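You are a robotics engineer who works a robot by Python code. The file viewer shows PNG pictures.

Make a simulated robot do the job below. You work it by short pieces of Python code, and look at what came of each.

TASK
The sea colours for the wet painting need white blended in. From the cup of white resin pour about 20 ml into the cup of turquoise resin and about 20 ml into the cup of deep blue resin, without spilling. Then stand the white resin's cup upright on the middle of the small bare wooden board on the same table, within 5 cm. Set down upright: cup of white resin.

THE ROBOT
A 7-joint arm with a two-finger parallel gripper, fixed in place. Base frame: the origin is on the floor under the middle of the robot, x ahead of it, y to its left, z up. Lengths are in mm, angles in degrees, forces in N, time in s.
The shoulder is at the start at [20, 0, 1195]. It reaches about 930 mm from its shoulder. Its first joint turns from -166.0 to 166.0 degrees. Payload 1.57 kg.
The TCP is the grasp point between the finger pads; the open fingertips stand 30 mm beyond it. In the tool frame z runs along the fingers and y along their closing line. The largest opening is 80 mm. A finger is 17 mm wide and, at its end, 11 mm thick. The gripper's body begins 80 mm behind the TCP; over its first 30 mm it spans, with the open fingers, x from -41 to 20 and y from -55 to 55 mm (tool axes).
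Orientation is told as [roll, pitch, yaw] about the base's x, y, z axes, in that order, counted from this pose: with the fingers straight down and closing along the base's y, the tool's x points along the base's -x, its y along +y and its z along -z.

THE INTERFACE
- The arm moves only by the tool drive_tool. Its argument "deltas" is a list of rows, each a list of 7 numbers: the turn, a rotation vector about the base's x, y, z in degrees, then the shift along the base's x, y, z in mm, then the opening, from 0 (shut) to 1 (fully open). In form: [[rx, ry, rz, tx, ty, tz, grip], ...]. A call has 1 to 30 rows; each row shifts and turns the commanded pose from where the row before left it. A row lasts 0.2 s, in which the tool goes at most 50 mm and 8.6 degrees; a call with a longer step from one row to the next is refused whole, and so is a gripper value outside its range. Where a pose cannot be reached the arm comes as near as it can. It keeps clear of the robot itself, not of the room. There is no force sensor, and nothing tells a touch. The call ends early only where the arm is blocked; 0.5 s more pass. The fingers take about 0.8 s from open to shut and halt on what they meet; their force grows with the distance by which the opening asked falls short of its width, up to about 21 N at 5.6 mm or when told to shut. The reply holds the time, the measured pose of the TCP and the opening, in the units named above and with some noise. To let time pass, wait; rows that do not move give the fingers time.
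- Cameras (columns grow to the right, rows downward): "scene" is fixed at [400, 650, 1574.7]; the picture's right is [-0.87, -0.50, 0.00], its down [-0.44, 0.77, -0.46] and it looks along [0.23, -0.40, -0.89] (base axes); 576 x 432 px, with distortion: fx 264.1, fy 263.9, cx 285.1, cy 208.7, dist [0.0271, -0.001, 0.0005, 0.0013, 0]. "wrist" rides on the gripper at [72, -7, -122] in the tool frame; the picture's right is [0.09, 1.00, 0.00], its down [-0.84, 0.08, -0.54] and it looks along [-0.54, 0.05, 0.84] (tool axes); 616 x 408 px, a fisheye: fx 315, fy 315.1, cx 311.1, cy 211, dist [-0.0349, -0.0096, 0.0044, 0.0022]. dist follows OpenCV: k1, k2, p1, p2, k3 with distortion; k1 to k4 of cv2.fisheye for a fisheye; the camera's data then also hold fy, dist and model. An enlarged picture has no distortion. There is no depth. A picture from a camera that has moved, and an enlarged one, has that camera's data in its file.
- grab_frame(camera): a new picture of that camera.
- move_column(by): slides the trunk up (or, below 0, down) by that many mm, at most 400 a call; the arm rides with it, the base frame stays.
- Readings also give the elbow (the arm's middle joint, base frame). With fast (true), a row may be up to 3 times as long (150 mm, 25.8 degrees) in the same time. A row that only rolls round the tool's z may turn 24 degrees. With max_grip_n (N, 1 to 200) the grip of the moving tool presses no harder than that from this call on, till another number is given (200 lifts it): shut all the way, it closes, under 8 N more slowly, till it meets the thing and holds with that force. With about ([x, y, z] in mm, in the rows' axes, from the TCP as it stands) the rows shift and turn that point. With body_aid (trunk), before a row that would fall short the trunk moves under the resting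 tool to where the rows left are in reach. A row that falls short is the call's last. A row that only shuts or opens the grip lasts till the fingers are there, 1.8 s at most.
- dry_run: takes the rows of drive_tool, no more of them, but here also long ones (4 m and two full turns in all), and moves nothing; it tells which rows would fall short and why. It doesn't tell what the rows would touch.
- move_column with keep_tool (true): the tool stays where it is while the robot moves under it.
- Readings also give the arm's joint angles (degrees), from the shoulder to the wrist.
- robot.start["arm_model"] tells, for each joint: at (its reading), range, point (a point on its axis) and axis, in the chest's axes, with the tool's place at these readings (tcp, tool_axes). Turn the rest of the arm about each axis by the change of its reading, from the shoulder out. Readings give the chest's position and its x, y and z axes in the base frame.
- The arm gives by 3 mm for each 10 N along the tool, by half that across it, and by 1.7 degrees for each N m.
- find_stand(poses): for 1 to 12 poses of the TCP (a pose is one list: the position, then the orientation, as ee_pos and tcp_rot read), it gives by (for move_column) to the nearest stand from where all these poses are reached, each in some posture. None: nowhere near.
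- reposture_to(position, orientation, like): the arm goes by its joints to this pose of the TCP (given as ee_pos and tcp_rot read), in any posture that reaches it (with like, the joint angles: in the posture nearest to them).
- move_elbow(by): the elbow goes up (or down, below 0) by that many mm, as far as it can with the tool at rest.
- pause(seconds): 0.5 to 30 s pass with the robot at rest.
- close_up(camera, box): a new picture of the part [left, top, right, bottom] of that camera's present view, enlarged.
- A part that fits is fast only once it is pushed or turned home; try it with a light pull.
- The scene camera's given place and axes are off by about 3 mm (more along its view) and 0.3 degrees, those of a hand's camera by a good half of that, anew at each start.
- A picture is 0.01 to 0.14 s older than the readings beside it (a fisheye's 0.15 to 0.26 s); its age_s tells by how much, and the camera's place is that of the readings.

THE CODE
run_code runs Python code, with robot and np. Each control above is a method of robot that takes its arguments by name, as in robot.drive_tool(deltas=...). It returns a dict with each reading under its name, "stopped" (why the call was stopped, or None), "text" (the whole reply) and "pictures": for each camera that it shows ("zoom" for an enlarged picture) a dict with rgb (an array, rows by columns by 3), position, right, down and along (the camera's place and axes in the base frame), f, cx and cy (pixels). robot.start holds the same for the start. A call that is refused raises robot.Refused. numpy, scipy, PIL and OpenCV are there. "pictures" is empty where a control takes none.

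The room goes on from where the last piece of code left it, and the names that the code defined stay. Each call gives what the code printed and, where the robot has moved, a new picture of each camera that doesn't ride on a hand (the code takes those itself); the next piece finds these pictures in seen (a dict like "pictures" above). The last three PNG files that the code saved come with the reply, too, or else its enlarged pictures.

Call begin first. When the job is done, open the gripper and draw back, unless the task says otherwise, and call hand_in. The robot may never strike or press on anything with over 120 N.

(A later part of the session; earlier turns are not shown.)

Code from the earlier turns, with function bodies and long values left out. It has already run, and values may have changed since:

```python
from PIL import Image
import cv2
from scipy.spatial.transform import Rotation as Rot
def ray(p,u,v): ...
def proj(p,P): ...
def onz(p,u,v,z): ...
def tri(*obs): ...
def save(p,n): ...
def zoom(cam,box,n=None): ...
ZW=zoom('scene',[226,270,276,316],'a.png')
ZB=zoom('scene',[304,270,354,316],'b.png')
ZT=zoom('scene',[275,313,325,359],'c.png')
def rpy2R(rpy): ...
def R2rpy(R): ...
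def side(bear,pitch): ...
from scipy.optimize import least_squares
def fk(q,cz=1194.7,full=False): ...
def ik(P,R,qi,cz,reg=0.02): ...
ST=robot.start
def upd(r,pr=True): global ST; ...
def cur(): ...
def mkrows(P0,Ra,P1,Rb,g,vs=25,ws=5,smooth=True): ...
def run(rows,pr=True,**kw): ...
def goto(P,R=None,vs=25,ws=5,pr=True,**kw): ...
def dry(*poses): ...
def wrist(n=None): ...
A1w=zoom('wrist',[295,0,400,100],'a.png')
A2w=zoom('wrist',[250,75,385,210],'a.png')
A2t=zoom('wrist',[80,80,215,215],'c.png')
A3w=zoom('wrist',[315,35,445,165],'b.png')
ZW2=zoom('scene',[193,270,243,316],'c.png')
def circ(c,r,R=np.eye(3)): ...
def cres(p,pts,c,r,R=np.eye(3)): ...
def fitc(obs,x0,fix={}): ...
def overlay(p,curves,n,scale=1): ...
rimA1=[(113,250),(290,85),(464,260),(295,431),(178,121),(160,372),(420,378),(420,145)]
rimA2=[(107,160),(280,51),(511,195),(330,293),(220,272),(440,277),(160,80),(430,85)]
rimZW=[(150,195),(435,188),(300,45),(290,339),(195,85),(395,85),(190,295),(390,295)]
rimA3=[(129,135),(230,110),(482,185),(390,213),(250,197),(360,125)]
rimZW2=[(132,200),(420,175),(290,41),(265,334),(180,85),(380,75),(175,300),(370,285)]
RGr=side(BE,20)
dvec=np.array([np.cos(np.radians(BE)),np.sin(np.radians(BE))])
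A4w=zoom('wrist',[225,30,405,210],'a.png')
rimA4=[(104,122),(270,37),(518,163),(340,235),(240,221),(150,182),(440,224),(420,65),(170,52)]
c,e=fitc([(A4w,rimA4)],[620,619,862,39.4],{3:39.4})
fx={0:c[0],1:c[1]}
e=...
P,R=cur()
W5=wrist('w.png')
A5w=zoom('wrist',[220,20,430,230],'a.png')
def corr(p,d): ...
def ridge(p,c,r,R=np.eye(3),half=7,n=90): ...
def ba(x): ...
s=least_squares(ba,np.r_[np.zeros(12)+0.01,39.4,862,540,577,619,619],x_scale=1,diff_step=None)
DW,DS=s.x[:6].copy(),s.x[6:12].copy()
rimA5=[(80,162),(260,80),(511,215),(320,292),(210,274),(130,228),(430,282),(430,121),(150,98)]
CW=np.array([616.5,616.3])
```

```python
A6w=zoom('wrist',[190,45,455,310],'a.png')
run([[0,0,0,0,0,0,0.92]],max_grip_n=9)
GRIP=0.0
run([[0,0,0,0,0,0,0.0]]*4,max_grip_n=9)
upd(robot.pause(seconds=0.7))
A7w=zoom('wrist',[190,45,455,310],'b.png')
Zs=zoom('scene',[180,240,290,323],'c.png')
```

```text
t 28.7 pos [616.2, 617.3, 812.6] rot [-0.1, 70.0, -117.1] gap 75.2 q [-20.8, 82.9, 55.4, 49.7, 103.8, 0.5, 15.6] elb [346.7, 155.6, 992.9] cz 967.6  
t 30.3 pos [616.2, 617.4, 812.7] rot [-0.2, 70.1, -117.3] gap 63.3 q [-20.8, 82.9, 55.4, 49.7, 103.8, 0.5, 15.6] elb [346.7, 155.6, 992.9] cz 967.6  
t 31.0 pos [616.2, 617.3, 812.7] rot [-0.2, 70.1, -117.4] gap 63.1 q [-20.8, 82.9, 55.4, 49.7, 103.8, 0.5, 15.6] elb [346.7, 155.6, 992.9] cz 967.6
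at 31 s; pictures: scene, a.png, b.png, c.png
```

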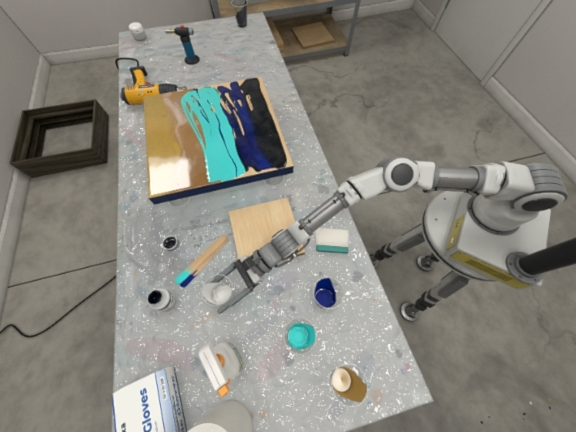

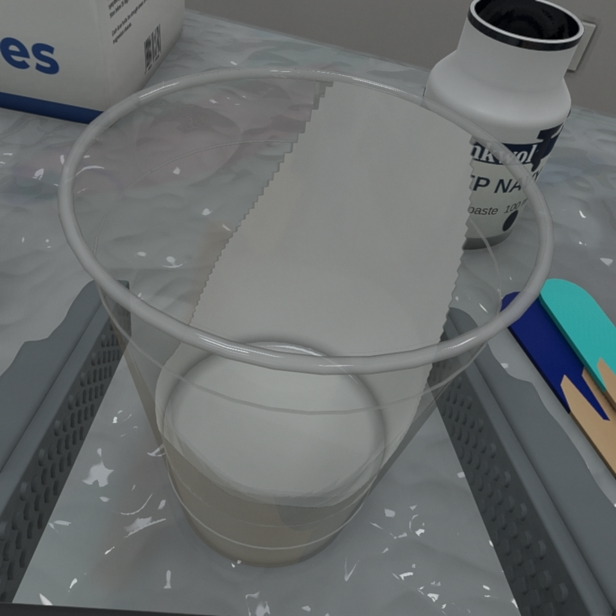

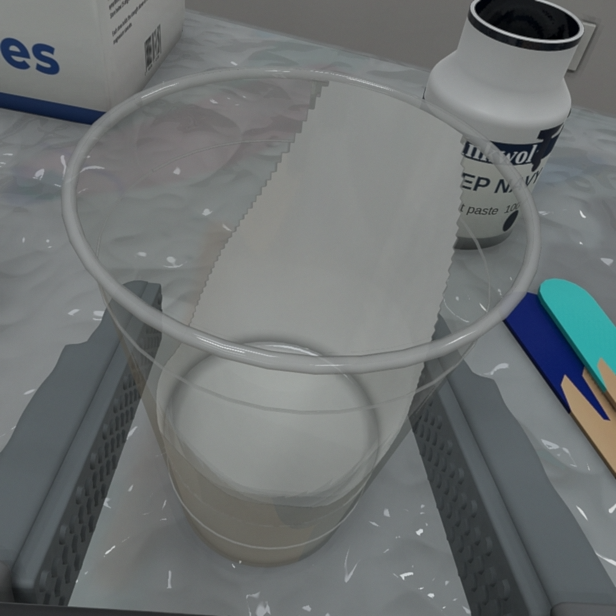

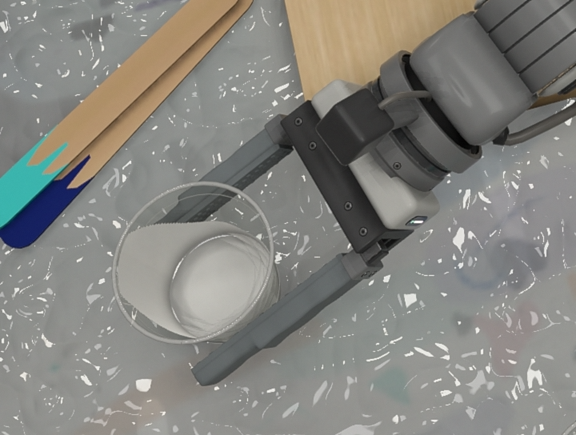

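```python
Pg,Rg=cur()
goto(Pg+[0,0,25],Rg,vs=6)
upd(robot.pause(seconds=0.5))
A8w=zoom('wrist',[190,45,455,310],'a.png')
goto(Pg+[-25,-30,100],Rg,vs=10)
upd(robot.pause(seconds=1))
A9w=zoom('wrist',[190,45,455,310],'b.png')
W9=wrist('w.png')
```

```text
t 32.8 pos [616.7, 616.6, 837.1] rot [-0.1, 70.1, -117.3] gap 63.1 q [-19.8, 80.8, 57.3, 51.2, 103.5, -1.7, 15.7] elb [344.6, 150.4, 1006.4] cz 967.6  
t 33.4 pos [616.7, 616.7, 836.9] rot [-0.2, 70.1, -117.4] gap 63.1 q [-19.8, 80.8, 57.3, 51.2, 103.5, -1.7, 15.7] elb [344.6, 150.4, 1006.4] cz 967.6  
t 36.3 pos [589.8, 586.4, 912.9] rot [-0.2, 70.1, -117.4] gap 63.1 q [-20.8, 60.8, 37.5, 67.5, 120.0, 7.5, 22.2] elb [319.8, 136.9, 1121.6] cz 967.6  
t 37.3 pos [590.1, 586.4, 912.7] rot [-0.2, 70.1, -117.4] gap 63.1 q [-20.8, 60.8, 37.5, 67.4, 120.0, 7.5, 22.2] elb [318.3, 136.2, 1118.4] cz 967.6
at 37 s; pictures: scene, a.png, b.png, w.png
```

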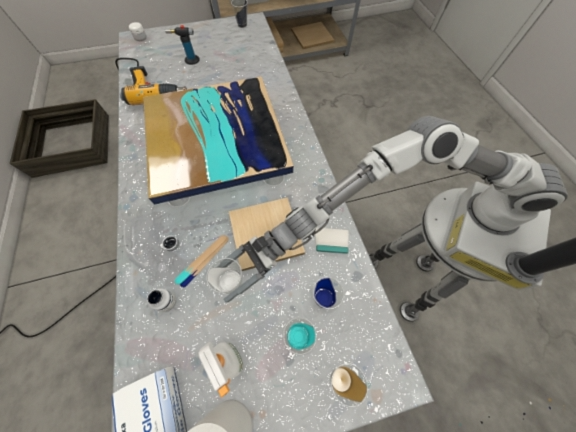

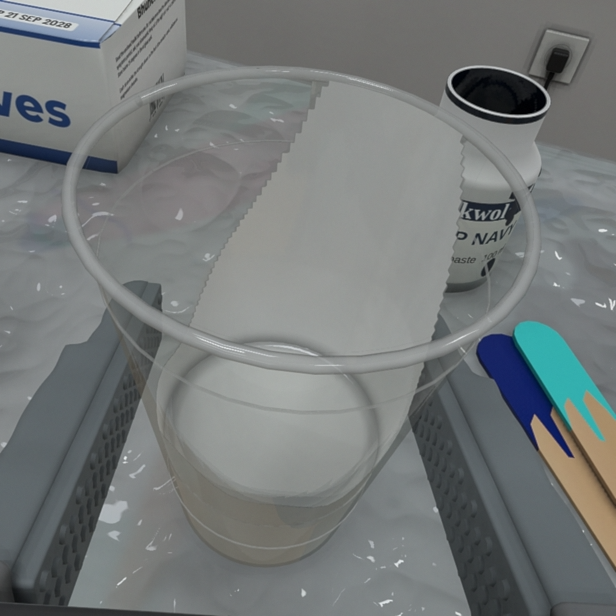

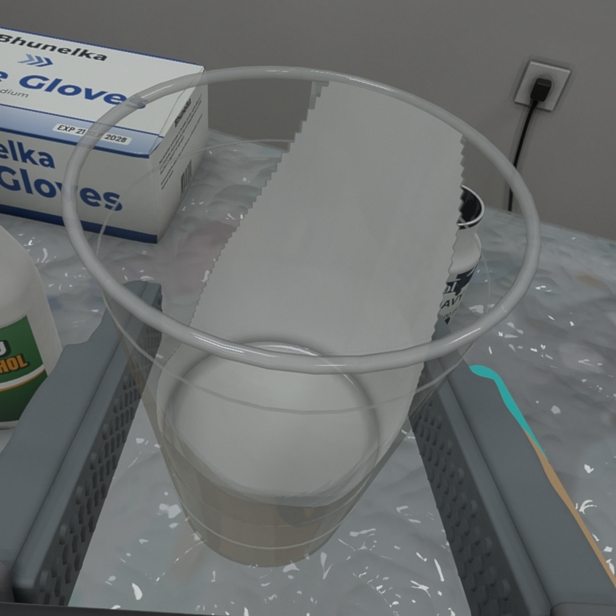

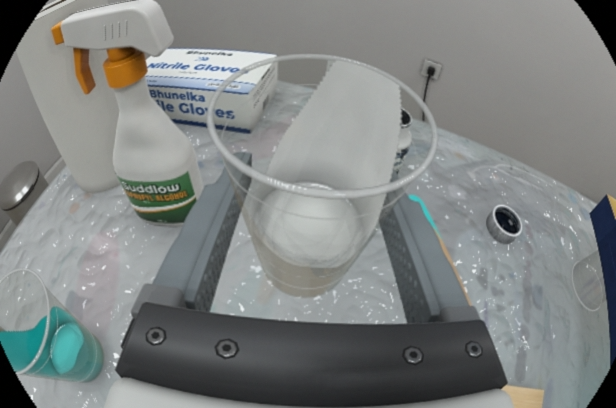

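```python
rimA6=[(66,200),(260,73),(546,250),(350,366),(230,348),(120,290),(460,345),(520,297),(440,108),(130,101),(520,180)]
A6c=corr(A6w,DW)
c,e=fitc([(A6c,rimA6)],[616,616,862,38.8],{3:38.8});print(c,e)
fx={0:c[0],1:c[1]}
for n2,pts,z0 in [('base',[(195,528),(220,553),(270,567),(310,558),(335,537)],760),('liq',[(168,400),(185,368),(280,343),(320,352),(365,385),(385,430)],790),('r1',[(135,346),(200,392),(260,408),(330,413),(400,403),(470,365)],845),('r2',[(175,485),(205,528),(270,549),(320,540),(350,518)],775)]:
    cc,e=fitc([(A6c,pts)],[c[0],c[1],z0,30],fx); print('   ',n2,'below rim',round(c[2]-cc[2],1),'r',round(cc[3],1),e)
print('rim centre in tool',(c[:3]-Pg)@Rg, 'world off',c[:3]-Pg)
RIM_T=(c[:3]-Pg)@Rg; AX_T=Rg.T@np.array([0,0,1.])
def vol(theta,rb=26.8,rt=37.5,H=99,extra=0):
    h=np.linspace(0,H,400);r=rb+(rt-rb)*h/H;t=np.radians(theta)
    # plane through lip: -x sin t + h cos t <= -rt sin t + H cos t + extra
    x0=(h*np.cos(t)+rt*np.sin(t)-H*np.cos(t)-extra)/np.sin(t)
    u=np.clip(x0/r,-1,1);A=r*r*(np.arccos(u)-u*np.sqrt(1-u*u))
    return A.mean()*H/1000
def vup(d,rb=26.8,rt=37.5,H=99):
    r=rb+(rt-rb)*d/H;return np.pi*d*(rb*rb+rb*r+r*r)/3000
print([(t,round(vol(t),1),round(vol(t,extra=2),1)) for t in range(60,92,2)])
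print([(d,round(vup(d),1)) for d in range(8,34,2)])
```

```text
[617.84 617.85 863.6   38.8 ] 0.4
    base below rim 103.8 r 25.3 0.16
    liq below rim 70.9 r 29.2 0.49
    r1 below rim 13.3 r 37.2 0.24
    r2 below rim 85.9 r 27.8 0.19
rim centre in tool [ 48.29   1.14 -16.16] world off [ 1.64  0.55 50.9 ]
[(60, np.float64(103.7), np.float64(115.6)), (62, np.float64(91.5), np.float64(103.2)), (64, np.float64(79.6), np.float64(91.0)), (66, np.float64(68.1), np.float64(79.1)), (68, np.float64(57.2), np.float64(67.8)), (70, np.float64(46.9), np.float64(56.9)), (72, np.float64(37.2), np.float64(46.7)), (74, np.float64(28.3), np.float64(37.1)), (76, np.float64(20.2), np.float64(28.3)), (78, np.float64(13.0), np.float64(20.3)), (80, np.float64(7.0), np.float64(13.2)), (82, np.float64(2.3), np.float64(7.2)), (84, np.float64(0.0), np.float64(2.7)), (86, np.float64(0.0), np.float64(0.7)), (88, np.float64(0.0), np.float64(0.4)), (90, np.float64(0.0), np.float64(0.2))]
[(8, 18.6), (10, 23.5), (12, 28.4), (14, 33.4), (16, 38.5), (18, 43.6), (20, 48.9), (22, 54.2), (24, 59.6), (26, 65.0), (28, 70.6), (30, 76.2), (32, 81.9)]
at 37 s; pictures: none, as the robot has not moved
```

```python
rimZT=[(130,218),(441,215),(286,45),(286,391),(175,97),(397,97),(175,338),(397,338)]
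rimZB=[(140,210),(426,225),(275,68),(290,362),(180,108),(385,120),(185,320),(385,325)]
rimA2t=[(138,265),(340,165),(468,230),(270,338),(190,205),(430,185),(400,306),(180,323)]
print('T',fitc([(corr(ZT,DS),rimZT)],[380,610,863.6,38.8],{2:863.6}),fitc([(corr(ZT,DS),rimZT),(corr(A2t,DW),rimA2t)],[380,610,863.6,38.8]))
print('B',fitc([(corr(ZB,DS),rimZB)],[362,486,863.6,38.8],{2:863.6}))
TC=fitc([(corr(ZT,DS),rimZT)],[380,610,863.6,38.8],{2:863.6})[0][:3]
BC=fitc([(corr(ZB,DS),rimZB)],[362,486,863.6,38.8],{2:863.6})[0][:3]
GC=np.array([235,642,863.6]); ZR=863.6
# cup frame in tool axes
cz_=AX_T; cx_=np.array([0,0,1.])-cz_*cz_[2]; cx_/=np.linalg.norm(cx_); cy_=np.cross(cz_,cx_)
CT=np.stack([cx_,cy_,cz_],1)
def Rz(a): return Rot.from_euler('z',a,degrees=True).as_matrix()
def lipT(phi): return RIM_T+CT@np.array([np.cos(np.radians(phi)),np.sin(np.radians(phi)),0])*38.5
def pourR(b,phi,th):
    pb=np.radians(b+phi); ax=np.array([-np.sin(pb),np.cos(pb),0])
    return Rot.from_rotvec(ax*np.radians(th)).as_matrix()@Rz(b)@CT.T
def pourP(L,b,phi,th):
    R=pourR(b,phi,th); return np.array(L)-R@lipT(phi),R
def box(x,y,z,st=5):
    g=np.meshgrid(*[np.linspace(a,b,max(2,int((b-a)/st)+1)) for a,b in (x,y,z)]);return np.stack([k.ravel() for k in g],1)
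a_=np.linspace(0,2*np.pi,48,endpoint=False)
PARTS=dict(fing=np.vstack([box((-8.5,8.5),(31.5,44),(0,30),4),box((-8.5,8.5),(-44,-31.5),(0,30),4),box((-10,10),(31.5,50),(-80,0),4),box((-10,10),(-50,-31.5),(-80,0),4)]),
 body=np.vstack([box((-41,20),(-58,58),(-110,-80),8),box((-55,55),(-55,55),(-260,-110),12)]),
 cam=box((40,95),(-30,20),(-160,-105),8),
 cup=np.vstack([RIM_T+(np.stack([r*np.cos(a_),r*np.sin(a_),0*a_-h],1))@CT.T for h in range(0,103,6) for r in [40 if h==0 else 38.7-0.115*h]]))
def clear(P,R):
    out={}
    for k,X in PARTS.items():
        Xw=X@R.T+P;best=(1e9,'')
        for nm,c,r,top in [('T',TC,40,ZR+1),('B',BC,40,ZR+1),('G',GC,40,ZR+1),('spray',np.array([505,755,0]),65,1000)]:
            dr=np.hypot(*(Xw[:,:2]-c[:2]).T)-r;dz=Xw[:,2]-top
            d=np.where((dr<0)&(dz<0),np.maximum(dr,dz),np.hypot(np.maximum(dr,0),np.maximum(dz,0))).min()
            best=min(best,(round(float(d)),nm))
        out[k]=best
    return out
for nm,C in (('T',TC),('B',BC)):
  for b,phi in [(70,65),(70,80),(85,75),(95,80),(100,90)]:
    pb=np.radians(b+phi);u=np.array([np.cos(pb),np.sin(pb),0])
    for th in (60,70,80):
        P,R=pourP(C-6*u+[0,0,30],b,phi,th);print(nm,b,phi,th,clear(P,R))
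```

```text
T (array([379.35, 603.94, 863.6 ,  39.03]), 0.43) (array([380.36, 604.42, 864.27,  38.62]), 1.03)
B (array([362.08, 479.79, 863.6 ,  38.8 ]), 0.42)
T 70 65 60 {'fing': (2, 'T'), 'body': (18, 'B'), 'cam': (85, 'B'), 'cup': (13, 'T')}
T 70 65 70 {'fing': (9, 'T'), 'body': (29, 'B'), 'cam': (88, 'B'), 'cup': (20, 'T')}
T 70 65 80 {'fing': (16, 'T'), 'body': (41, 'B'), 'cam': (85, 'G'), 'cup': (27, 'T')}
T 70 80 60 {'fing': (-2, 'T'), 'body': (-6, 'B'), 'cam': (62, 'B'), 'cup': (13, 'T')}
T 70 80 70 {'fing': (4, 'T'), 'body': (4, 'B'), 'cam': (62, 'B'), 'cup': (20, 'T')}
T 70 80 80 {'fing': (11, 'T'), 'body': (14, 'B'), 'cam': (61, 'B'), 'cup': (27, 'T')}
T 85 75 60 {'fing': (-2, 'T'), 'body': (2, 'B'), 'cam': (67, 'B'), 'cup': (13, 'T')}
T 85 75 70 {'fing': (5, 'T'), 'body': (13, 'B'), 'cam': (66, 'B'), 'cup': (20, 'T')}
T 85 75 80 {'fing': (12, 'T'), 'body': (23, 'B'), 'cam': (64, 'B'), 'cup': (27, 'T')}
T 95 80 60 {'fing': (-2, 'T'), 'body': (11, 'B'), 'cam': (60, 'B'), 'cup': (13, 'T')}
T 95 80 70 {'fing': (4, 'T'), 'body': (17, 'B'), 'cam': (58, 'B'), 'cup': (20, 'T')}
T 95 80 80 {'fing': (11, 'T'), 'body': (21, 'B'), 'cam': (55, 'B'), 'cup': (27, 'T')}
T 100 90 60 {'fing': (-3, 'T'), 'body': (8, 'B'), 'cam': (47, 'B'), 'cup': (13, 'T')}
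T 100 90 70 {'fing': (3, 'T'), 'body': (10, 'B'), 'cam': (44, 'B'), 'cup': (20, 'T')}
T 100 90 80 {'fing': (10, 'T'), 'body': (10, 'B'), 'cam': (40, 'B'), 'cup': (27, 'T')}
B 70 65 60 {'fing': (2, 'B'), 'body': (63, 'B'), 'cam': (96, 'B'), 'cup': (13, 'B')}
B 70 65 70 {'fing': (9, 'B'), 'body': (64, 'B'), 'cam': (96, 'B'), 'cup': (20, 'B')}
B 70 65 80 {'fing': (16, 'B'), 'body': (65, 'B'), 'cam': (94, 'B'), 'cup': (27, 'B')}
B 70 80 60 {'fing': (-2, 'B'), 'body': (44, 'B'), 'cam': (78, 'B'), 'cup': (13, 'B')}
B 70 80 70 {'fing': (4, 'B'), 'body': (44, 'B'), 'cam': (77, 'B'), 'cup': (20, 'B')}
B 70 80 80 {'fing': (11, 'B'), 'body': (44, 'B'), 'cam': (75, 'B'), 'cup': (27, 'B')}
B 85 75 60 {'fing': (-2, 'B'), 'body': (50, 'B'), 'cam': (84, 'B'), 'cup': (13, 'B')}
B 85 75 70 {'fing': (5, 'B'), 'body': (51, 'B'), 'cam': (83, 'B'), 'cup': (20, 'B')}
B 85 75 80 {'fing': (12, 'B'), 'body': (51, 'B'), 'cam': (81, 'B'), 'cup': (27, 'B')}
B 95 80 60 {'fing': (-2, 'B'), 'body': (44, 'B'), 'cam': (78, 'B'), 'cup': (13, 'B')}
B 95 80 70 {'fing': (4, 'B'), 'body': (44, 'B'), 'cam': (77, 'B'), 'cup': (20, 'B')}
B 95 80 80 {'fing': (11, 'B'), 'body': (44, 'B'), 'cam': (75, 'B'), 'cup': (27, 'B')}
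B 100 90 60 {'fing': (-3, 'B'), 'body': (31, 'B'), 'cam': (66, 'B'), 'cup': (13, 'B')}
B 100 90 70 {'fing': (3, 'B'), 'body': (31, 'B'), 'cam': (64, 'B'), 'cup': (20, 'B')}
B 100 90 80 {'fing': (10, 'B'), 'body': (31, 'B'), 'cam': (62, 'B'), 'cup': (27, 'B')}
at 37 s; pictures: none, as the robot has not moved
```

```python
P,R=cur()
CAMP=(W9['position']-P)@R; CAMR=R.T@np.stack([W9['right'],W9['down'],W9['along']],1)
def fakecam(P,R):
    q=dict(W9);q['position']=P+R@CAMP;q['right'],q['down'],q['along']=(R@CAMR).T;return q
def lipfor(C,b,phi,hh,back=5):
    pb=np.radians(b+phi);return C-back*np.array([np.cos(pb),np.sin(pb),0])+[0,0,hh]
for nm,C in (('T',TC),('B',BC)):
  for b,phi in [(80,55),(90,45),(80,60)]:
    for th,hh in ((0,125),(30,95),(50,60),(62,40),(70,33),(78,28)):
        L=lipfor(C,b,phi,hh);P,R=pourP(L,b,phi,th);q=fakecam(P,R)
        print(nm,b,phi,th,P.round(),clear(P,R),proj(q,[L,C-[0,0,75]]).round().tolist() if th>65 else '')
b,phi=80,55
dry(*[pourP(lipfor(TC,b,phi,hh),b,phi,th) for th,hh in ((0,125),(30,95),(50,60),(62,40),(70,33),(80,28))])
dry(*[pourP(lipfor(BC,b,phi,hh),b,phi,th) for th,hh in ((0,125),(30,95),(50,60),(62,40),(70,33),(82,28))])
```

```text
T 80 55 0 [409. 572. 938.] {'fing': (55, 'T'), 'body': (59, 'B'), 'cam': (146, 'B'), 'cup': (22, 'T')} 
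T 80 55 30 [423. 558. 934.] {'fing': (28, 'T'), 'body': (61, 'B'), 'cam': (145, 'B'), 'cup': (28, 'T')} 
T 80 55 50 [427. 554. 920.] {'fing': (9, 'T'), 'body': (51, 'B'), 'cam': (122, 'B'), 'cup': (30, 'T')} 
T 80 55 62 [426. 555. 913.] {'fing': (5, 'T'), 'body': (47, 'B'), 'cam': (107, 'B'), 'cup': (23, 'T')} 
T 80 55 70 [425. 556. 915.] {'fing': (9, 'T'), 'body': (50, 'B'), 'cam': (103, 'B'), 'cup': (23, 'T')} [[249.0, 68.0], [146.0, 73.0]]
T 80 55 78 [423. 558. 918.] {'fing': (13, 'T'), 'body': (55, 'B'), 'cam': (99, 'G'), 'cup': (23, 'T')} [[249.0, 68.0], [143.0, 54.0]]
T 90 45 0 [409. 572. 938.] {'fing': (55, 'T'), 'body': (59, 'B'), 'cam': (146, 'B'), 'cup': (22, 'T')} 
T 90 45 30 [423. 558. 934.] {'fing': (29, 'T'), 'body': (70, 'B'), 'cam': (152, 'B'), 'cup': (28, 'T')} 
T 90 45 50 [427. 554. 920.] {'fing': (12, 'T'), 'body': (65, 'B'), 'cam': (133, 'B'), 'cup': (30, 'T')} 
T 90 45 62 [426. 555. 914.] {'fing': (6, 'T'), 'body': (63, 'B'), 'cam': (119, 'B'), 'cup': (23, 'T')} 
T 90 45 70 [425. 556. 915.] {'fing': (11, 'T'), 'body': (68, 'B'), 'cam': (116, 'B'), 'cup': (23, 'T')} [[262.0, 63.0], [177.0, 59.0]]
T 90 45 78 [423. 558. 919.] {'fing': (15, 'T'), 'body': (72, 'B'), 'cam': (111, 'G'), 'cup': (23, 'T')} [[262.0, 63.0], [175.0, 40.0]]
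T 80 60 0 [411. 575. 938.] {'fing': (55, 'T'), 'body': (59, 'B'), 'cam': (146, 'B'), 'cup': (22, 'T')} 
T 80 60 30 [427. 562. 934.] {'fing': (28, 'T'), 'body': (56, 'B'), 'cam': (141, 'B'), 'cup': (28, 'T')} 
T 80 60 50 [431. 559. 920.] {'fing': (9, 'T'), 'body': (44, 'B'), 'cam': (116, 'B'), 'cup': (30, 'T')} 
T 80 60 62 [430. 559. 913.] {'fing': (5, 'T'), 'body': (38, 'B'), 'cam': (99, 'B'), 'cup': (23, 'T')} 
T 80 60 70 [429. 560. 915.] {'fing': (9, 'T'), 'body': (41, 'B'), 'cam': (95, 'B'), 'cup': (23, 'T')} [[243.0, 71.0], [131.0, 82.0]]
T 80 60 78 [426. 562. 918.] {'fing': (13, 'T'), 'body': (46, 'B'), 'cam': (92, 'B'), 'cup': (23, 'T')} [[243.0, 71.0], [127.0, 62.0]]
B 80 55 0 [391. 448. 938.] {'fing': (55, 'B'), 'body': (97, 'B'), 'cam': (163, 'B'), 'cup': (22, 'B')} 
B 80 55 30 [406. 434. 934.] {'fing': (28, 'B'), 'body': (108, 'B'), 'cam': (157, 'B'), 'cup': (28, 'B')} 
B 80 55 50 [409. 430. 920.] {'fing': (9, 'B'), 'body': (96, 'B'), 'cam': (132, 'B'), 'cup': (30, 'B')} 
B 80 55 62 [409. 431. 913.] {'fing': (5, 'B'), 'body': (83, 'B'), 'cam': (116, 'B'), 'cup': (23, 'B')} 
B 80 55 70 [407. 432. 915.] {'fing': (9, 'B'), 'body': (79, 'B'), 'cam': (110, 'B'), 'cup': (23, 'B')} [[249.0, 68.0], [146.0, 73.0]]
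B 80 55 78 [405. 434. 918.] {'fing': (13, 'B'), 'body': (76, 'B'), 'cam': (104, 'B'), 'cup': (23, 'B')} [[249.0, 68.0], [143.0, 54.0]]
B 90 45 0 [392. 448. 938.] {'fing': (55, 'B'), 'body': (102, 'B'), 'cam': (166, 'B'), 'cup': (22, 'B')} 
B 90 45 30 [406. 433. 934.] {'fing': (29, 'B'), 'body': (120, 'B'), 'cam': (165, 'B'), 'cup': (28, 'B')} 
B 90 45 50 [409. 430. 920.] {'fing': (12, 'B'), 'body': (108, 'B'), 'cam': (142, 'B'), 'cup': (30, 'B')} 
B 90 45 62 [409. 430. 914.] {'fing': (6, 'B'), 'body': (96, 'B'), 'cam': (127, 'B'), 'cup': (23, 'B')} 
B 90 45 70 [408. 432. 915.] {'fing': (11, 'B'), 'body': (91, 'B'), 'cam': (121, 'B'), 'cup': (23, 'B')} [[262.0, 63.0], [177.0, 59.0]]
B 90 45 78 [405. 434. 919.] {'fing': (15, 'B'), 'body': (89, 'B'), 'cam': (114, 'B'), 'cup': (23, 'B')} [[262.0, 63.0], [175.0, 40.0]]
B 80 60 0 [394. 451. 938.] {'fing': (55, 'B'), 'body': (95, 'B'), 'cam': (162, 'B'), 'cup': (22, 'B')} 
B 80 60 30 [410. 438. 934.] {'fing': (28, 'B'), 'body': (102, 'B'), 'cam': (153, 'B'), 'cup': (28, 'B')} 
B 80 60 50 [413. 434. 920.] {'fing': (9, 'B'), 'body': (89, 'B'), 'cam': (127, 'B'), 'cup': (30, 'B')} 
B 80 60 62 [413. 435. 913.] {'fing': (5, 'B'), 'body': (77, 'B'), 'cam': (110, 'B'), 'cup': (23, 'B')} 
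B 80 60 70 [411. 436. 915.] {'fing': (9, 'B'), 'body': (73, 'B'), 'cam': (104, 'B'), 'cup': (23, 'B')} [[243.0, 71.0], [131.0, 82.0]]
B 80 60 78 [409. 438. 918.] {'fing': (13, 'B'), 'body': (70, 'B'), 'cam': (98, 'B'), 'cup': (23, 'B')} [[243.0, 71.0], [127.0, 62.0]]
every row is in reach
every row is in reach
at 37 s; pictures: scene
```

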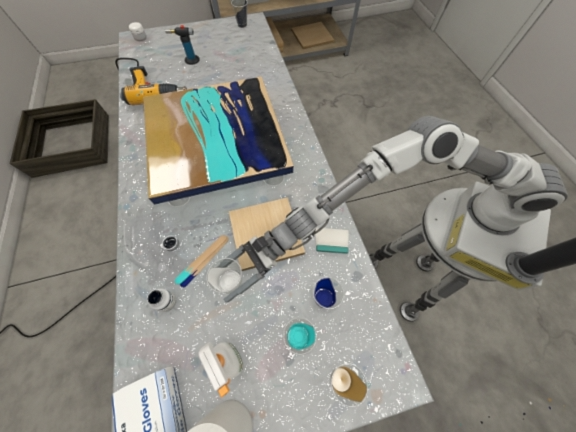

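```python
def upR(b): return Rz(b)@CT.T
VB=(BC+[85,10,65],upR(95)); VT=(TC+[85,-25,65],upR(95))
print(clear(*VB),clear(*VT))
dry(VB,VT)
goto(*VB,vs=15,ws=3)
upd(robot.pause(seconds=1.5))
def boxof(p,pts,m=8):
    uv=proj(p,pts);lo=uv.min(0)-m;hi=uv.max(0)+m
    H,Wd=p['rgb'].shape[:2]
    return [max(0,lo[0]),max(0,lo[1]),min(Wd,hi[0]),min(H,hi[1])]
def cupzoom(C,n=None,m=6):
    q=corr(fakecam(*cur()),DW)
    return zoom('wrist',boxof(q,np.vstack([circ(C,40),circ(C-[0,0,100],28)]),m),n)
Wb=wrist('w.png'); B0=cupzoom(BC,'a.png')
goto(*VT,vs=15,ws=3)
upd(robot.pause(seconds=1.5))
T0=cupzoom(TC,'b.png')
```

```text
{'fing': (47, 'B'), 'body': (73, 'B'), 'cam': (150, 'B'), 'cup': (24, 'B')} {'fing': (46, 'T'), 'body': (54, 'B'), 'cam': (143, 'B'), 'cup': (26, 'T')}
every row is in reach
t 41.2 pos [448.6, 490.1, 930.5] rot [0.2, 70.0, -84.7] gap 63.1 q [12.8, 92.1, 98.2, 93.6, 115.1, -31.9, -28.3] elb [380.4, -46.2, 957.4] cz 967.6  
t 42.7 pos [448.3, 490.3, 930.4] rot [0.2, 69.8, -84.6] gap 63.1 q [12.7, 92.1, 98.2, 93.6, 115.1, -31.9, -28.3] elb [380.4, -46.2, 957.4] cz 967.6  
t 45.1 pos [463.9, 579.5, 926.1] rot [-0.6, 70.2, -85.5] gap 63.1 q [-2.1, 92.6, 99.4, 76.3, 116.0, -33.0, -32.3] elb [376.4, 46.2, 954.2] cz 967.6  
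t 46.6 pos [463.9, 579.1, 926.1] rot [-0.6, 70.2, -85.5] gap 63.1 q [-2.1, 92.6, 99.3, 76.4, 116.0, -32.9, -32.3] elb [376.4, 46.2, 954.2] cz 967.6
at 47 s; pictures: scene, w.png, a.png, b.png
```

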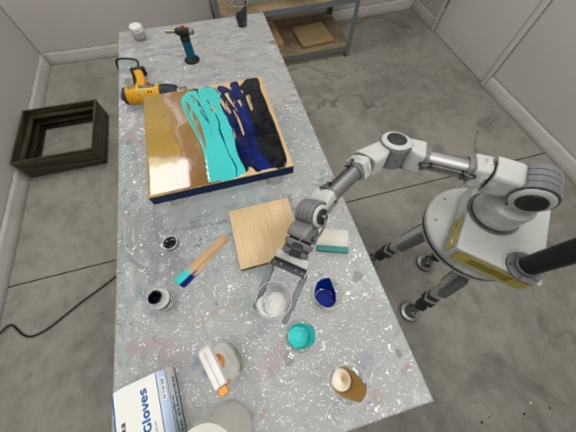

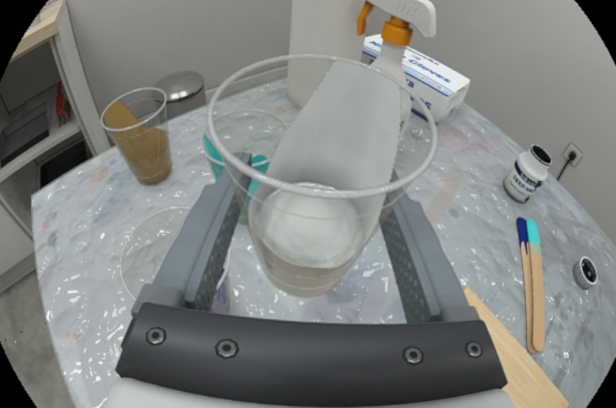

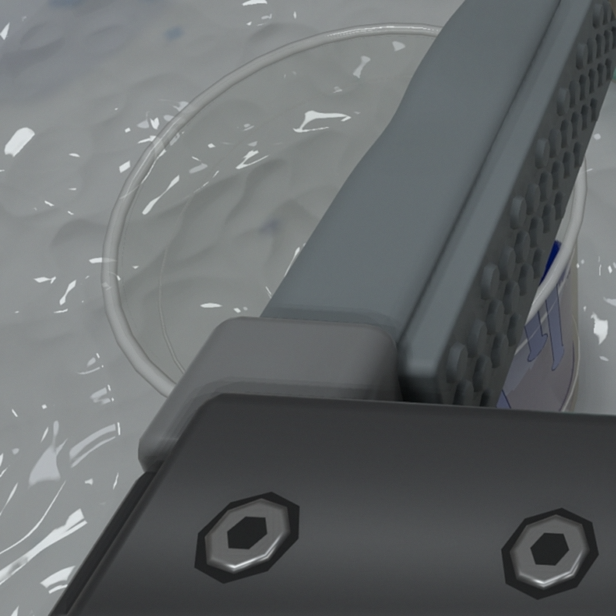

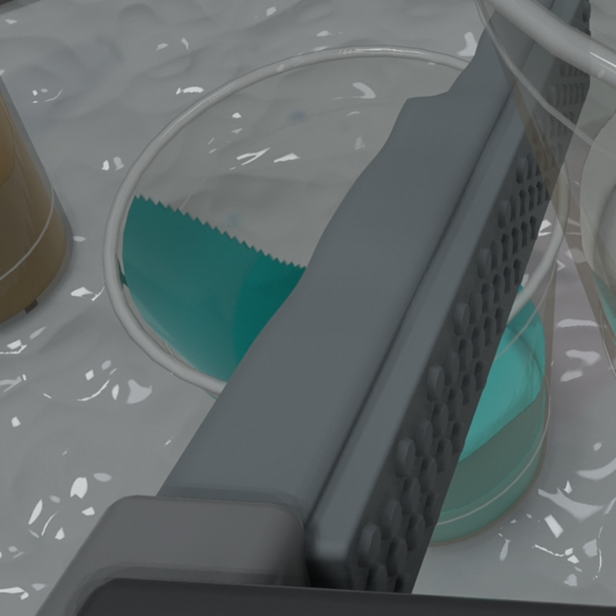

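```python
b,phi=80,55
def hh(th): return float(np.interp(th,[0,30,50,62,70,78,86],[130,102,70,48,40,34,30]))
def pose(C,th,back=5): return pourP(lipfor(C,b,phi,hh(th),back),b,phi,th)
def tiltnow():
    P,R=cur();a=R@AX_T;return np.degrees(np.arccos(a[2])),np.degrees(np.arctan2(a[1],a[0])),P+R@lipT(phi)
def pathrows(poses):
    rows=[];P0,Ra=poses[0]
    for P,R in poses[1:]:
        rows.append([*Rot.from_matrix(R@Ra.T).as_rotvec(degrees=True),*(P-P0),GRIP]);P0,Ra=P,R
    return rows
def tilt(C,t0,t1,step=3,pr=True,fromcur=True):
    n=max(1,int(np.ceil(abs(t1-t0)/step)))
    ps=[pose(C,t) for t in np.linspace(t0,t1,n+1)]
    if fromcur: ps[0]=cur()
    r=run(pathrows(ps),pr)
    if pr: print('tilt',tiltnow())
    return r
ZT0=zoom('scene',[275,313,325,359]); ZB0=zoom('scene',[304,270,354,316])
upd(robot.move_elbow(by=100))
goto(*pose(TC,0),vs=12,ws=3)
tilt(TC,0,50,2.5)
upd(robot.pause(seconds=1.5)); print(tiltnow())
Wp=wrist('w.png'); T0=cupzoom(TC,'a.png')
Zs=zoom('scene',[245,280,345,365],'b.png')
```

```text
t 47.7 pos [463.9, 579.1, 926.1] rot [-0.5, 70.2, -85.4] gap 63.1 q [-1.5, 91.1, 92.7, 76.7, 124.5, -27.7, -38.6] elb [379.9, 39.9, 990.6] cz 996.6  
t 49.7 pos [409.4, 572.0, 944.6] rot [-0.2, 70.0, -100.1] gap 63.1 q [-10.8, 51.8, 50.8, 98.9, 136.7, 16.1, -4.7] elb [306.9, 81.5, 1201.9] cz 996.6  
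t 54.0 pos [426.5, 554.6, 930.7] rot [44.9, 27.2, -63.3] gap 63.1 q [-61.5, 35.4, -9.3, 96.2, 147.3, 2.5, -15.5] elb [136.4, 204.1, 1269.6] cz 996.4  
tilt (np.float64(49.94679302604481), np.float64(135.05990905966257), array([382.8 , 600.79, 934.2 ]))
t 55.5 pos [426.5, 554.5, 930.4] rot [44.9, 27.2, -63.3] gap 63.1 q [-61.5, 35.4, -9.3, 96.3, 147.3, 2.6, -15.5] elb [139.3, 204.2, 1268.3] cz 996.4  
(np.float64(49.94679302604481), np.float64(135.05990905966257), array([382.8 , 600.69, 933.9 ]))
at 56 s; pictures: scene, w.png, a.png, b.png
```

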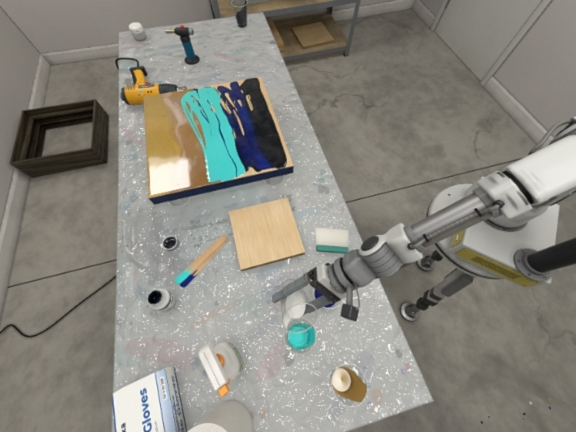

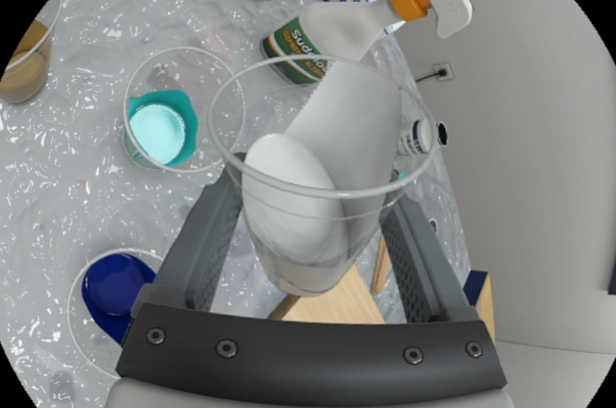

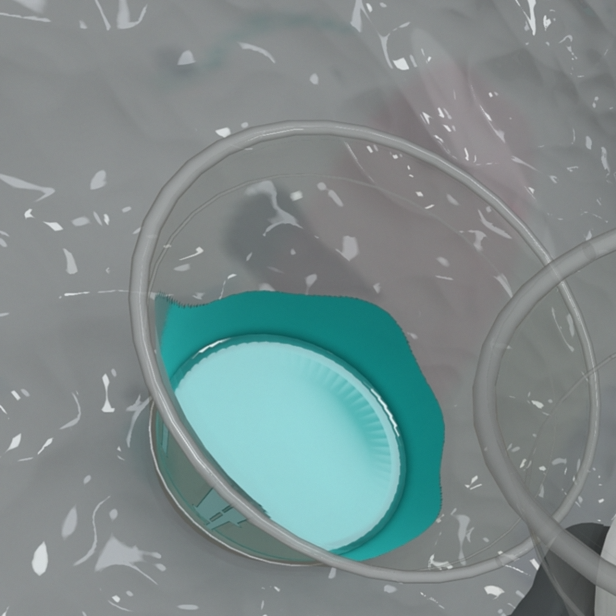

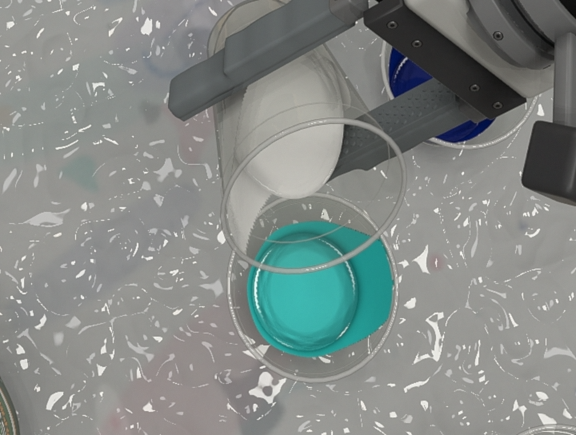

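```python
from scipy.ndimage import map_coordinates
def rin(d): return 38.2-0.114*d
def unwrap(p,C,R=np.eye(3),a0=0,a1=360,d0=-4,d1=102,sc=6,na=900):
    a=np.radians(np.linspace(a0,a1,na));d=np.arange(d0,d1,1/sc)
    A,D=np.meshgrid(a,d);X=np.stack([rin(D)*np.cos(A),rin(D)*np.sin(A),-D],-1).reshape(-1,3)@R.T+C
    uv=proj(p,X).reshape(len(d),na,2).astype(np.float32)
    im=cv2.remap(p['rgb'],uv[...,0],uv[...,1],cv2.INTER_CUBIC)
    return im,d
def gridded(im,d,step=5):
    im=im.copy()
    for k in range(int(np.ceil(d[0]/step))*step,int(d[-1]),step):
        y=int(np.argmin(abs(d-k)));im[y,::8]=(255,0,0);cv2.putText(im,str(k),(2,y-1),0,0.35,(255,255,0),1)
    return im
rimT0=[(140,290),(300,128),(595,420),(430,576),(200,465),(180,183),(450,166),(545,255),(300,548),(560,520)]
T0c=corr(T0,DW)
print(fitc([(T0c,rimT0)],[*TC,38.8],{3:38.8}))
print(T0c['position'])
im,d=unwrap(T0c,TC,a0=-90,a1=180); Image.fromarray(gridded(im,d)).save('c.png')
tilt(TC,50,60,2)
upd(robot.pause(seconds=2)); print(tiltnow())
T1=cupzoom(TC,'a.png')
Zs=zoom('scene',[265,295,335,360],'b.png')
```

```text
(array([380.62, 604.49, 864.27,  38.8 ]), 0.29)
[ 333.5   538.48 1033.94]
t 57.0 pos [425.7, 554.7, 922.8] rot [48.0, 17.6, -62.3] gap 63.1 q [-74.5, 38.5, -23.9, 95.3, 147.8, 0.2, -15.6] elb [100.8, 234.5, 1259.3] cz 996.4  
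tilt (np.float64(59.96234684828758), np.float64(134.7442701155605), array([382.4 , 600.77, 915.19]))
t 59.0 pos [425.6, 554.8, 922.9] rot [48.0, 17.6, -62.3] gap 63.1 q [-74.5, 38.5, -23.9, 95.2, 147.8, 0.2, -15.6] elb [100.8, 234.5, 1259.3] cz 996.4  
(np.float64(59.96234684828758), np.float64(134.7442701155605), array([382.3 , 600.87, 915.29]))
at 59 s; pictures: scene, c.png, a.png, b.png
```

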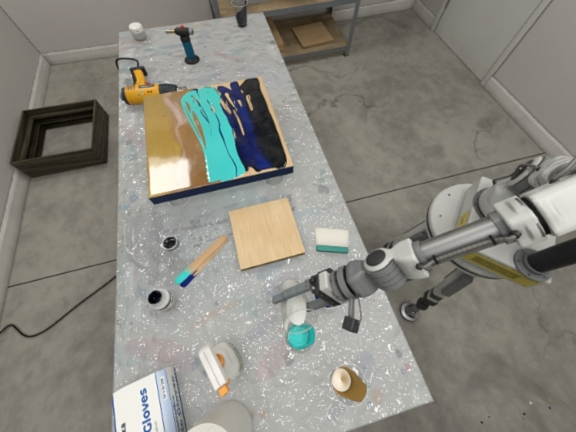

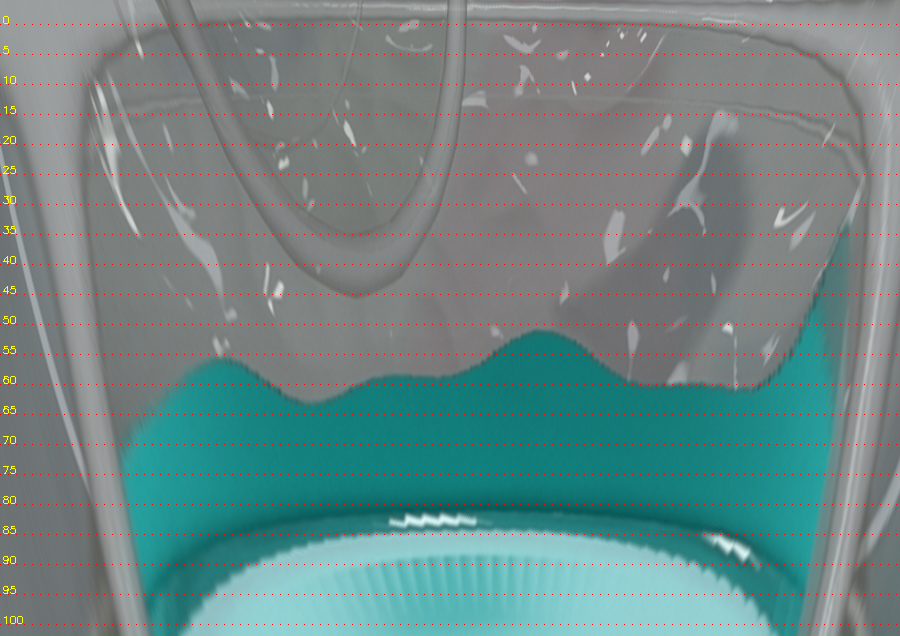

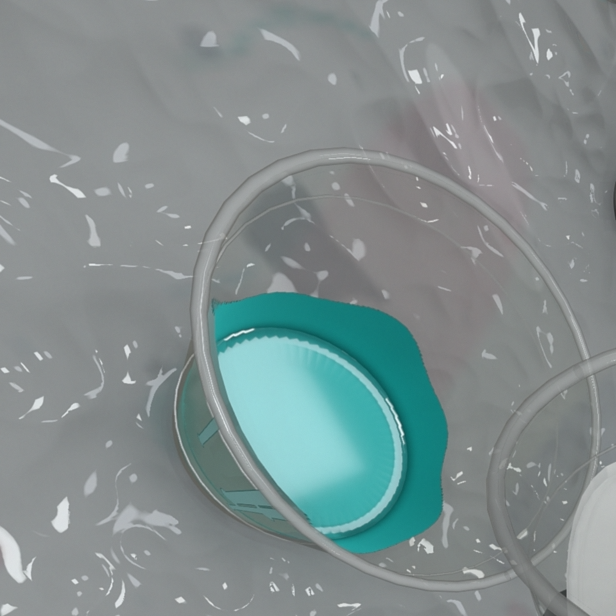

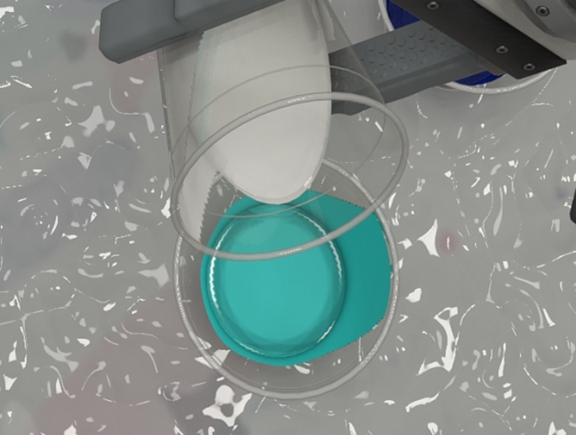

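```python
def tile(ims,n,cols=3,w=420):
    ims=[cv2.resize(i,(w,int(i.shape[0]*w/i.shape[1])),interpolation=cv2.INTER_AREA) for i in ims]
    h=max(i.shape[0] for i in ims);rows=-(-len(ims)//cols)
    o=np.zeros((rows*h,cols*w,3),np.uint8)
    for k,i in enumerate(ims): o[k//cols*h:k//cols*h+i.shape[0],k%cols*w:k%cols*w+w]=i
    Image.fromarray(o).save(n)
PB=[95,5,305,200]
ims=[]
tilt(TC,60,63,1); upd(robot.pause(seconds=1.5),False); T63=cupzoom(TC); ims+=[zoom('wrist',PB)['rgb'],zoom('scene',[275,308,325,358])['rgb']]
tilt(TC,63,65,1); upd(robot.pause(seconds=1.5),False); T65=cupzoom(TC); ims+=[zoom('wrist',PB)['rgb'],zoom('scene',[275,308,325,358])['rgb']]
tile(ims,'a.png',2,560)
print(tiltnow())
```

```text
t 60.1 pos [426.3, 554.2, 920.0] rot [49.2, 14.8, -61.4] gap 63.1 q [-78.1, 39.9, -28.0, 95.1, 147.5, 0.1, -15.4] elb [87.6, 240.5, 1252.5] cz 996.4  
tilt (np.float64(62.9766299440152), np.float64(135.46482839721014), array([382.93, 599.53, 909.09]))
t 62.8 pos [425.5, 557.3, 922.6] rot [49.4, 12.7, -61.9] gap 63.1 q [-79.2, 40.2, -28.8, 94.1, 147.1, -2.5, -15.5] elb [83.5, 248.0, 1254.4] cz 996.4  
tilt (np.float64(65.04361144637821), np.float64(134.71310032758066), array([382.81, 602.67, 909.42]))
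(np.float64(65.04361144637821), np.float64(134.71310032758066), array([382.91, 602.37, 909.12]))
at 65 s; pictures: scene, a.png
```

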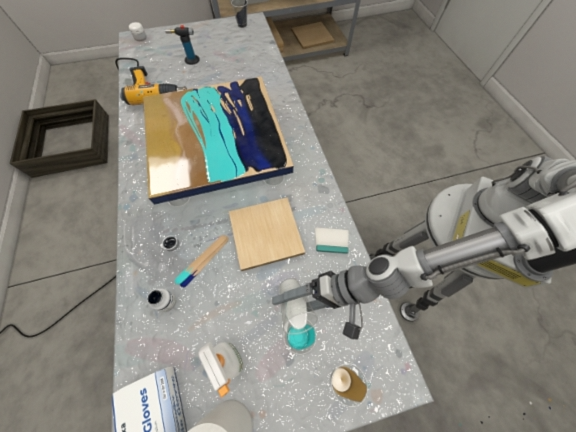

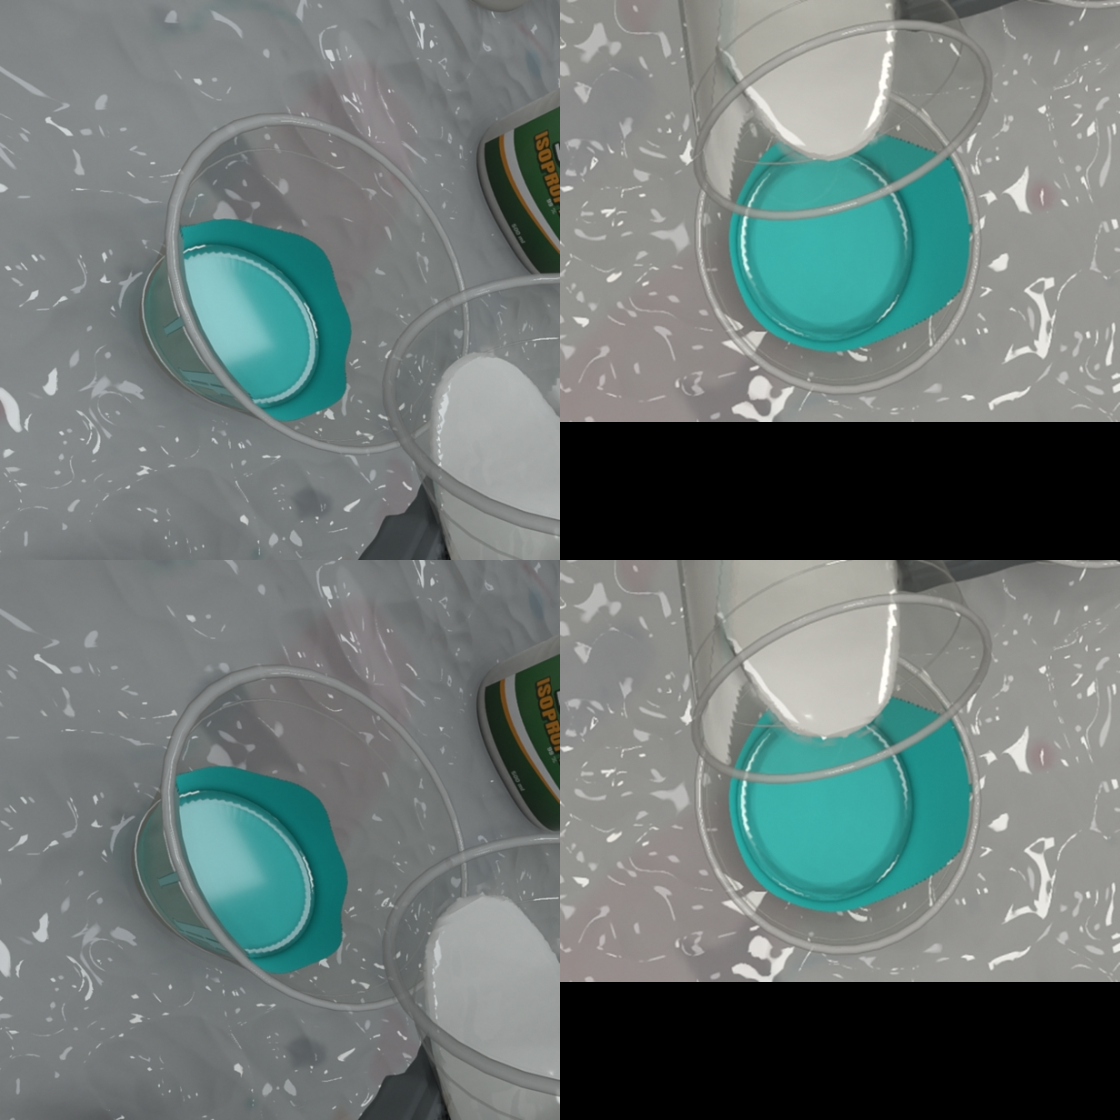

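```python
def snap():
    a=zoom('wrist',PB);s_=zoom('scene',SB)
    return a,s_
SB=[278,312,322,356]
def pack(a,s_):
    h=s_['rgb'].shape[0];x=(s_['rgb'].shape[1]-h)//2
    return [a['rgb'],s_['rgb'][:,x:x+h]]
ims=[]
upd(robot.pause(seconds=4),False); ims+=pack(*snap())
tilt(TC,65,68,1); upd(robot.pause(seconds=1),False); ims+=pack(*snap())
upd(robot.pause(seconds=4),False); ims+=pack(*snap())
tile(ims[0::2]+ims[1::2],'a.png',3,450)
print(tiltnow(),ST['clock'])
```

```text
t 70.1 pos [426.0, 554.1, 921.8] rot [50.4, 10.1, -61.2] gap 63.1 q [-82.3, 41.3, -32.6, 94.5, 146.6, -2.1, -15.2] elb [70.9, 255.5, 1246.4] cz 996.4  
tilt (np.float64(67.81511889101685), np.float64(135.30212608421454), array([383.45, 598.63, 905.63]))
(np.float64(67.71924084863788), np.float64(135.3137409482736), array([383.54, 598.76, 905.93])) 76.1
at 76 s; pictures: scene, a.png
```

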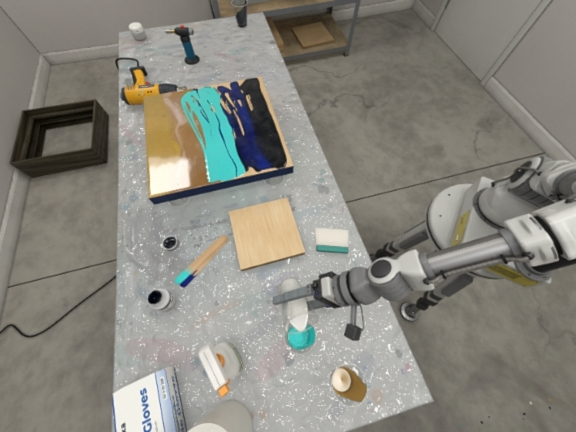

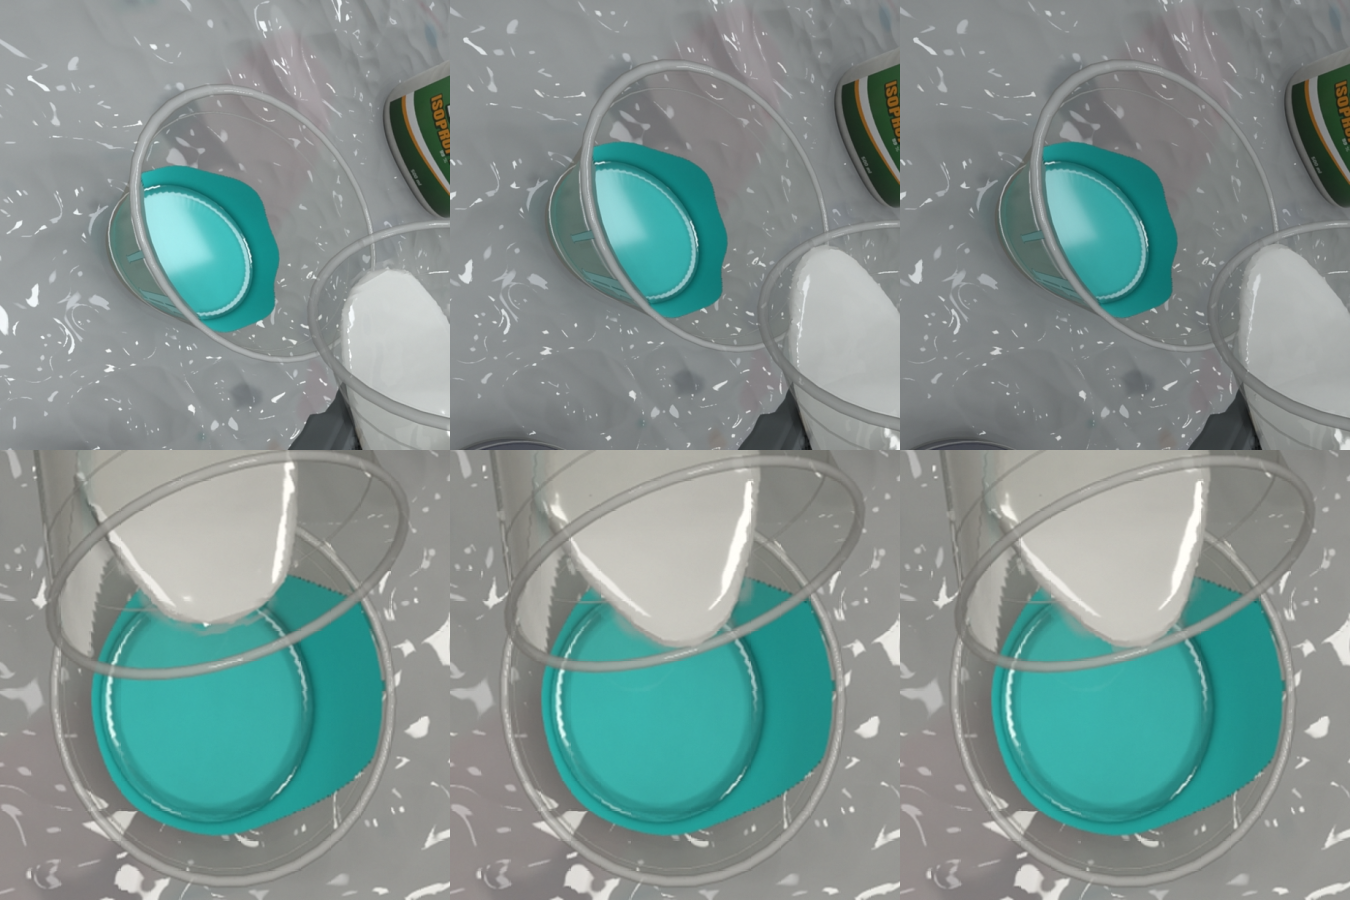

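```python
T68=cupzoom(TC)
LOG=[]
def look(C):
    a,s_=snap(); LOG.append((ST['clock'],tiltnow()[0],a,s_)); return pack(a,s_)
ims=[]
tilt(TC,68,70.5,1); ims+=look(TC)
upd(robot.pause(seconds=1.5),False); ims+=look(TC)
upd(robot.pause(seconds=3),False); ims+=look(TC)
tile(ims[0::2]+ims[1::2],'a.png',3,450)
print(tiltnow(),ST['clock'])
```

```text
t 77.1 pos [424.1, 556.2, 922.6] rot [51.1, 7.2, -61.6] gap 63.1 q [-84.6, 42.5, -34.9, 93.4, 146.0, -4.4, -14.8] elb [64.2, 260.0, 1243.1] cz 996.4  
tilt (np.float64(70.79245417477193), np.float64(134.73791329900422), array([382.56, 600.42, 903.25]))
(np.float64(70.79245417477193), np.float64(134.73791329900422), array([382.56, 600.42, 903.35])) 85.2
at 87 s; pictures: scene, a.png
```

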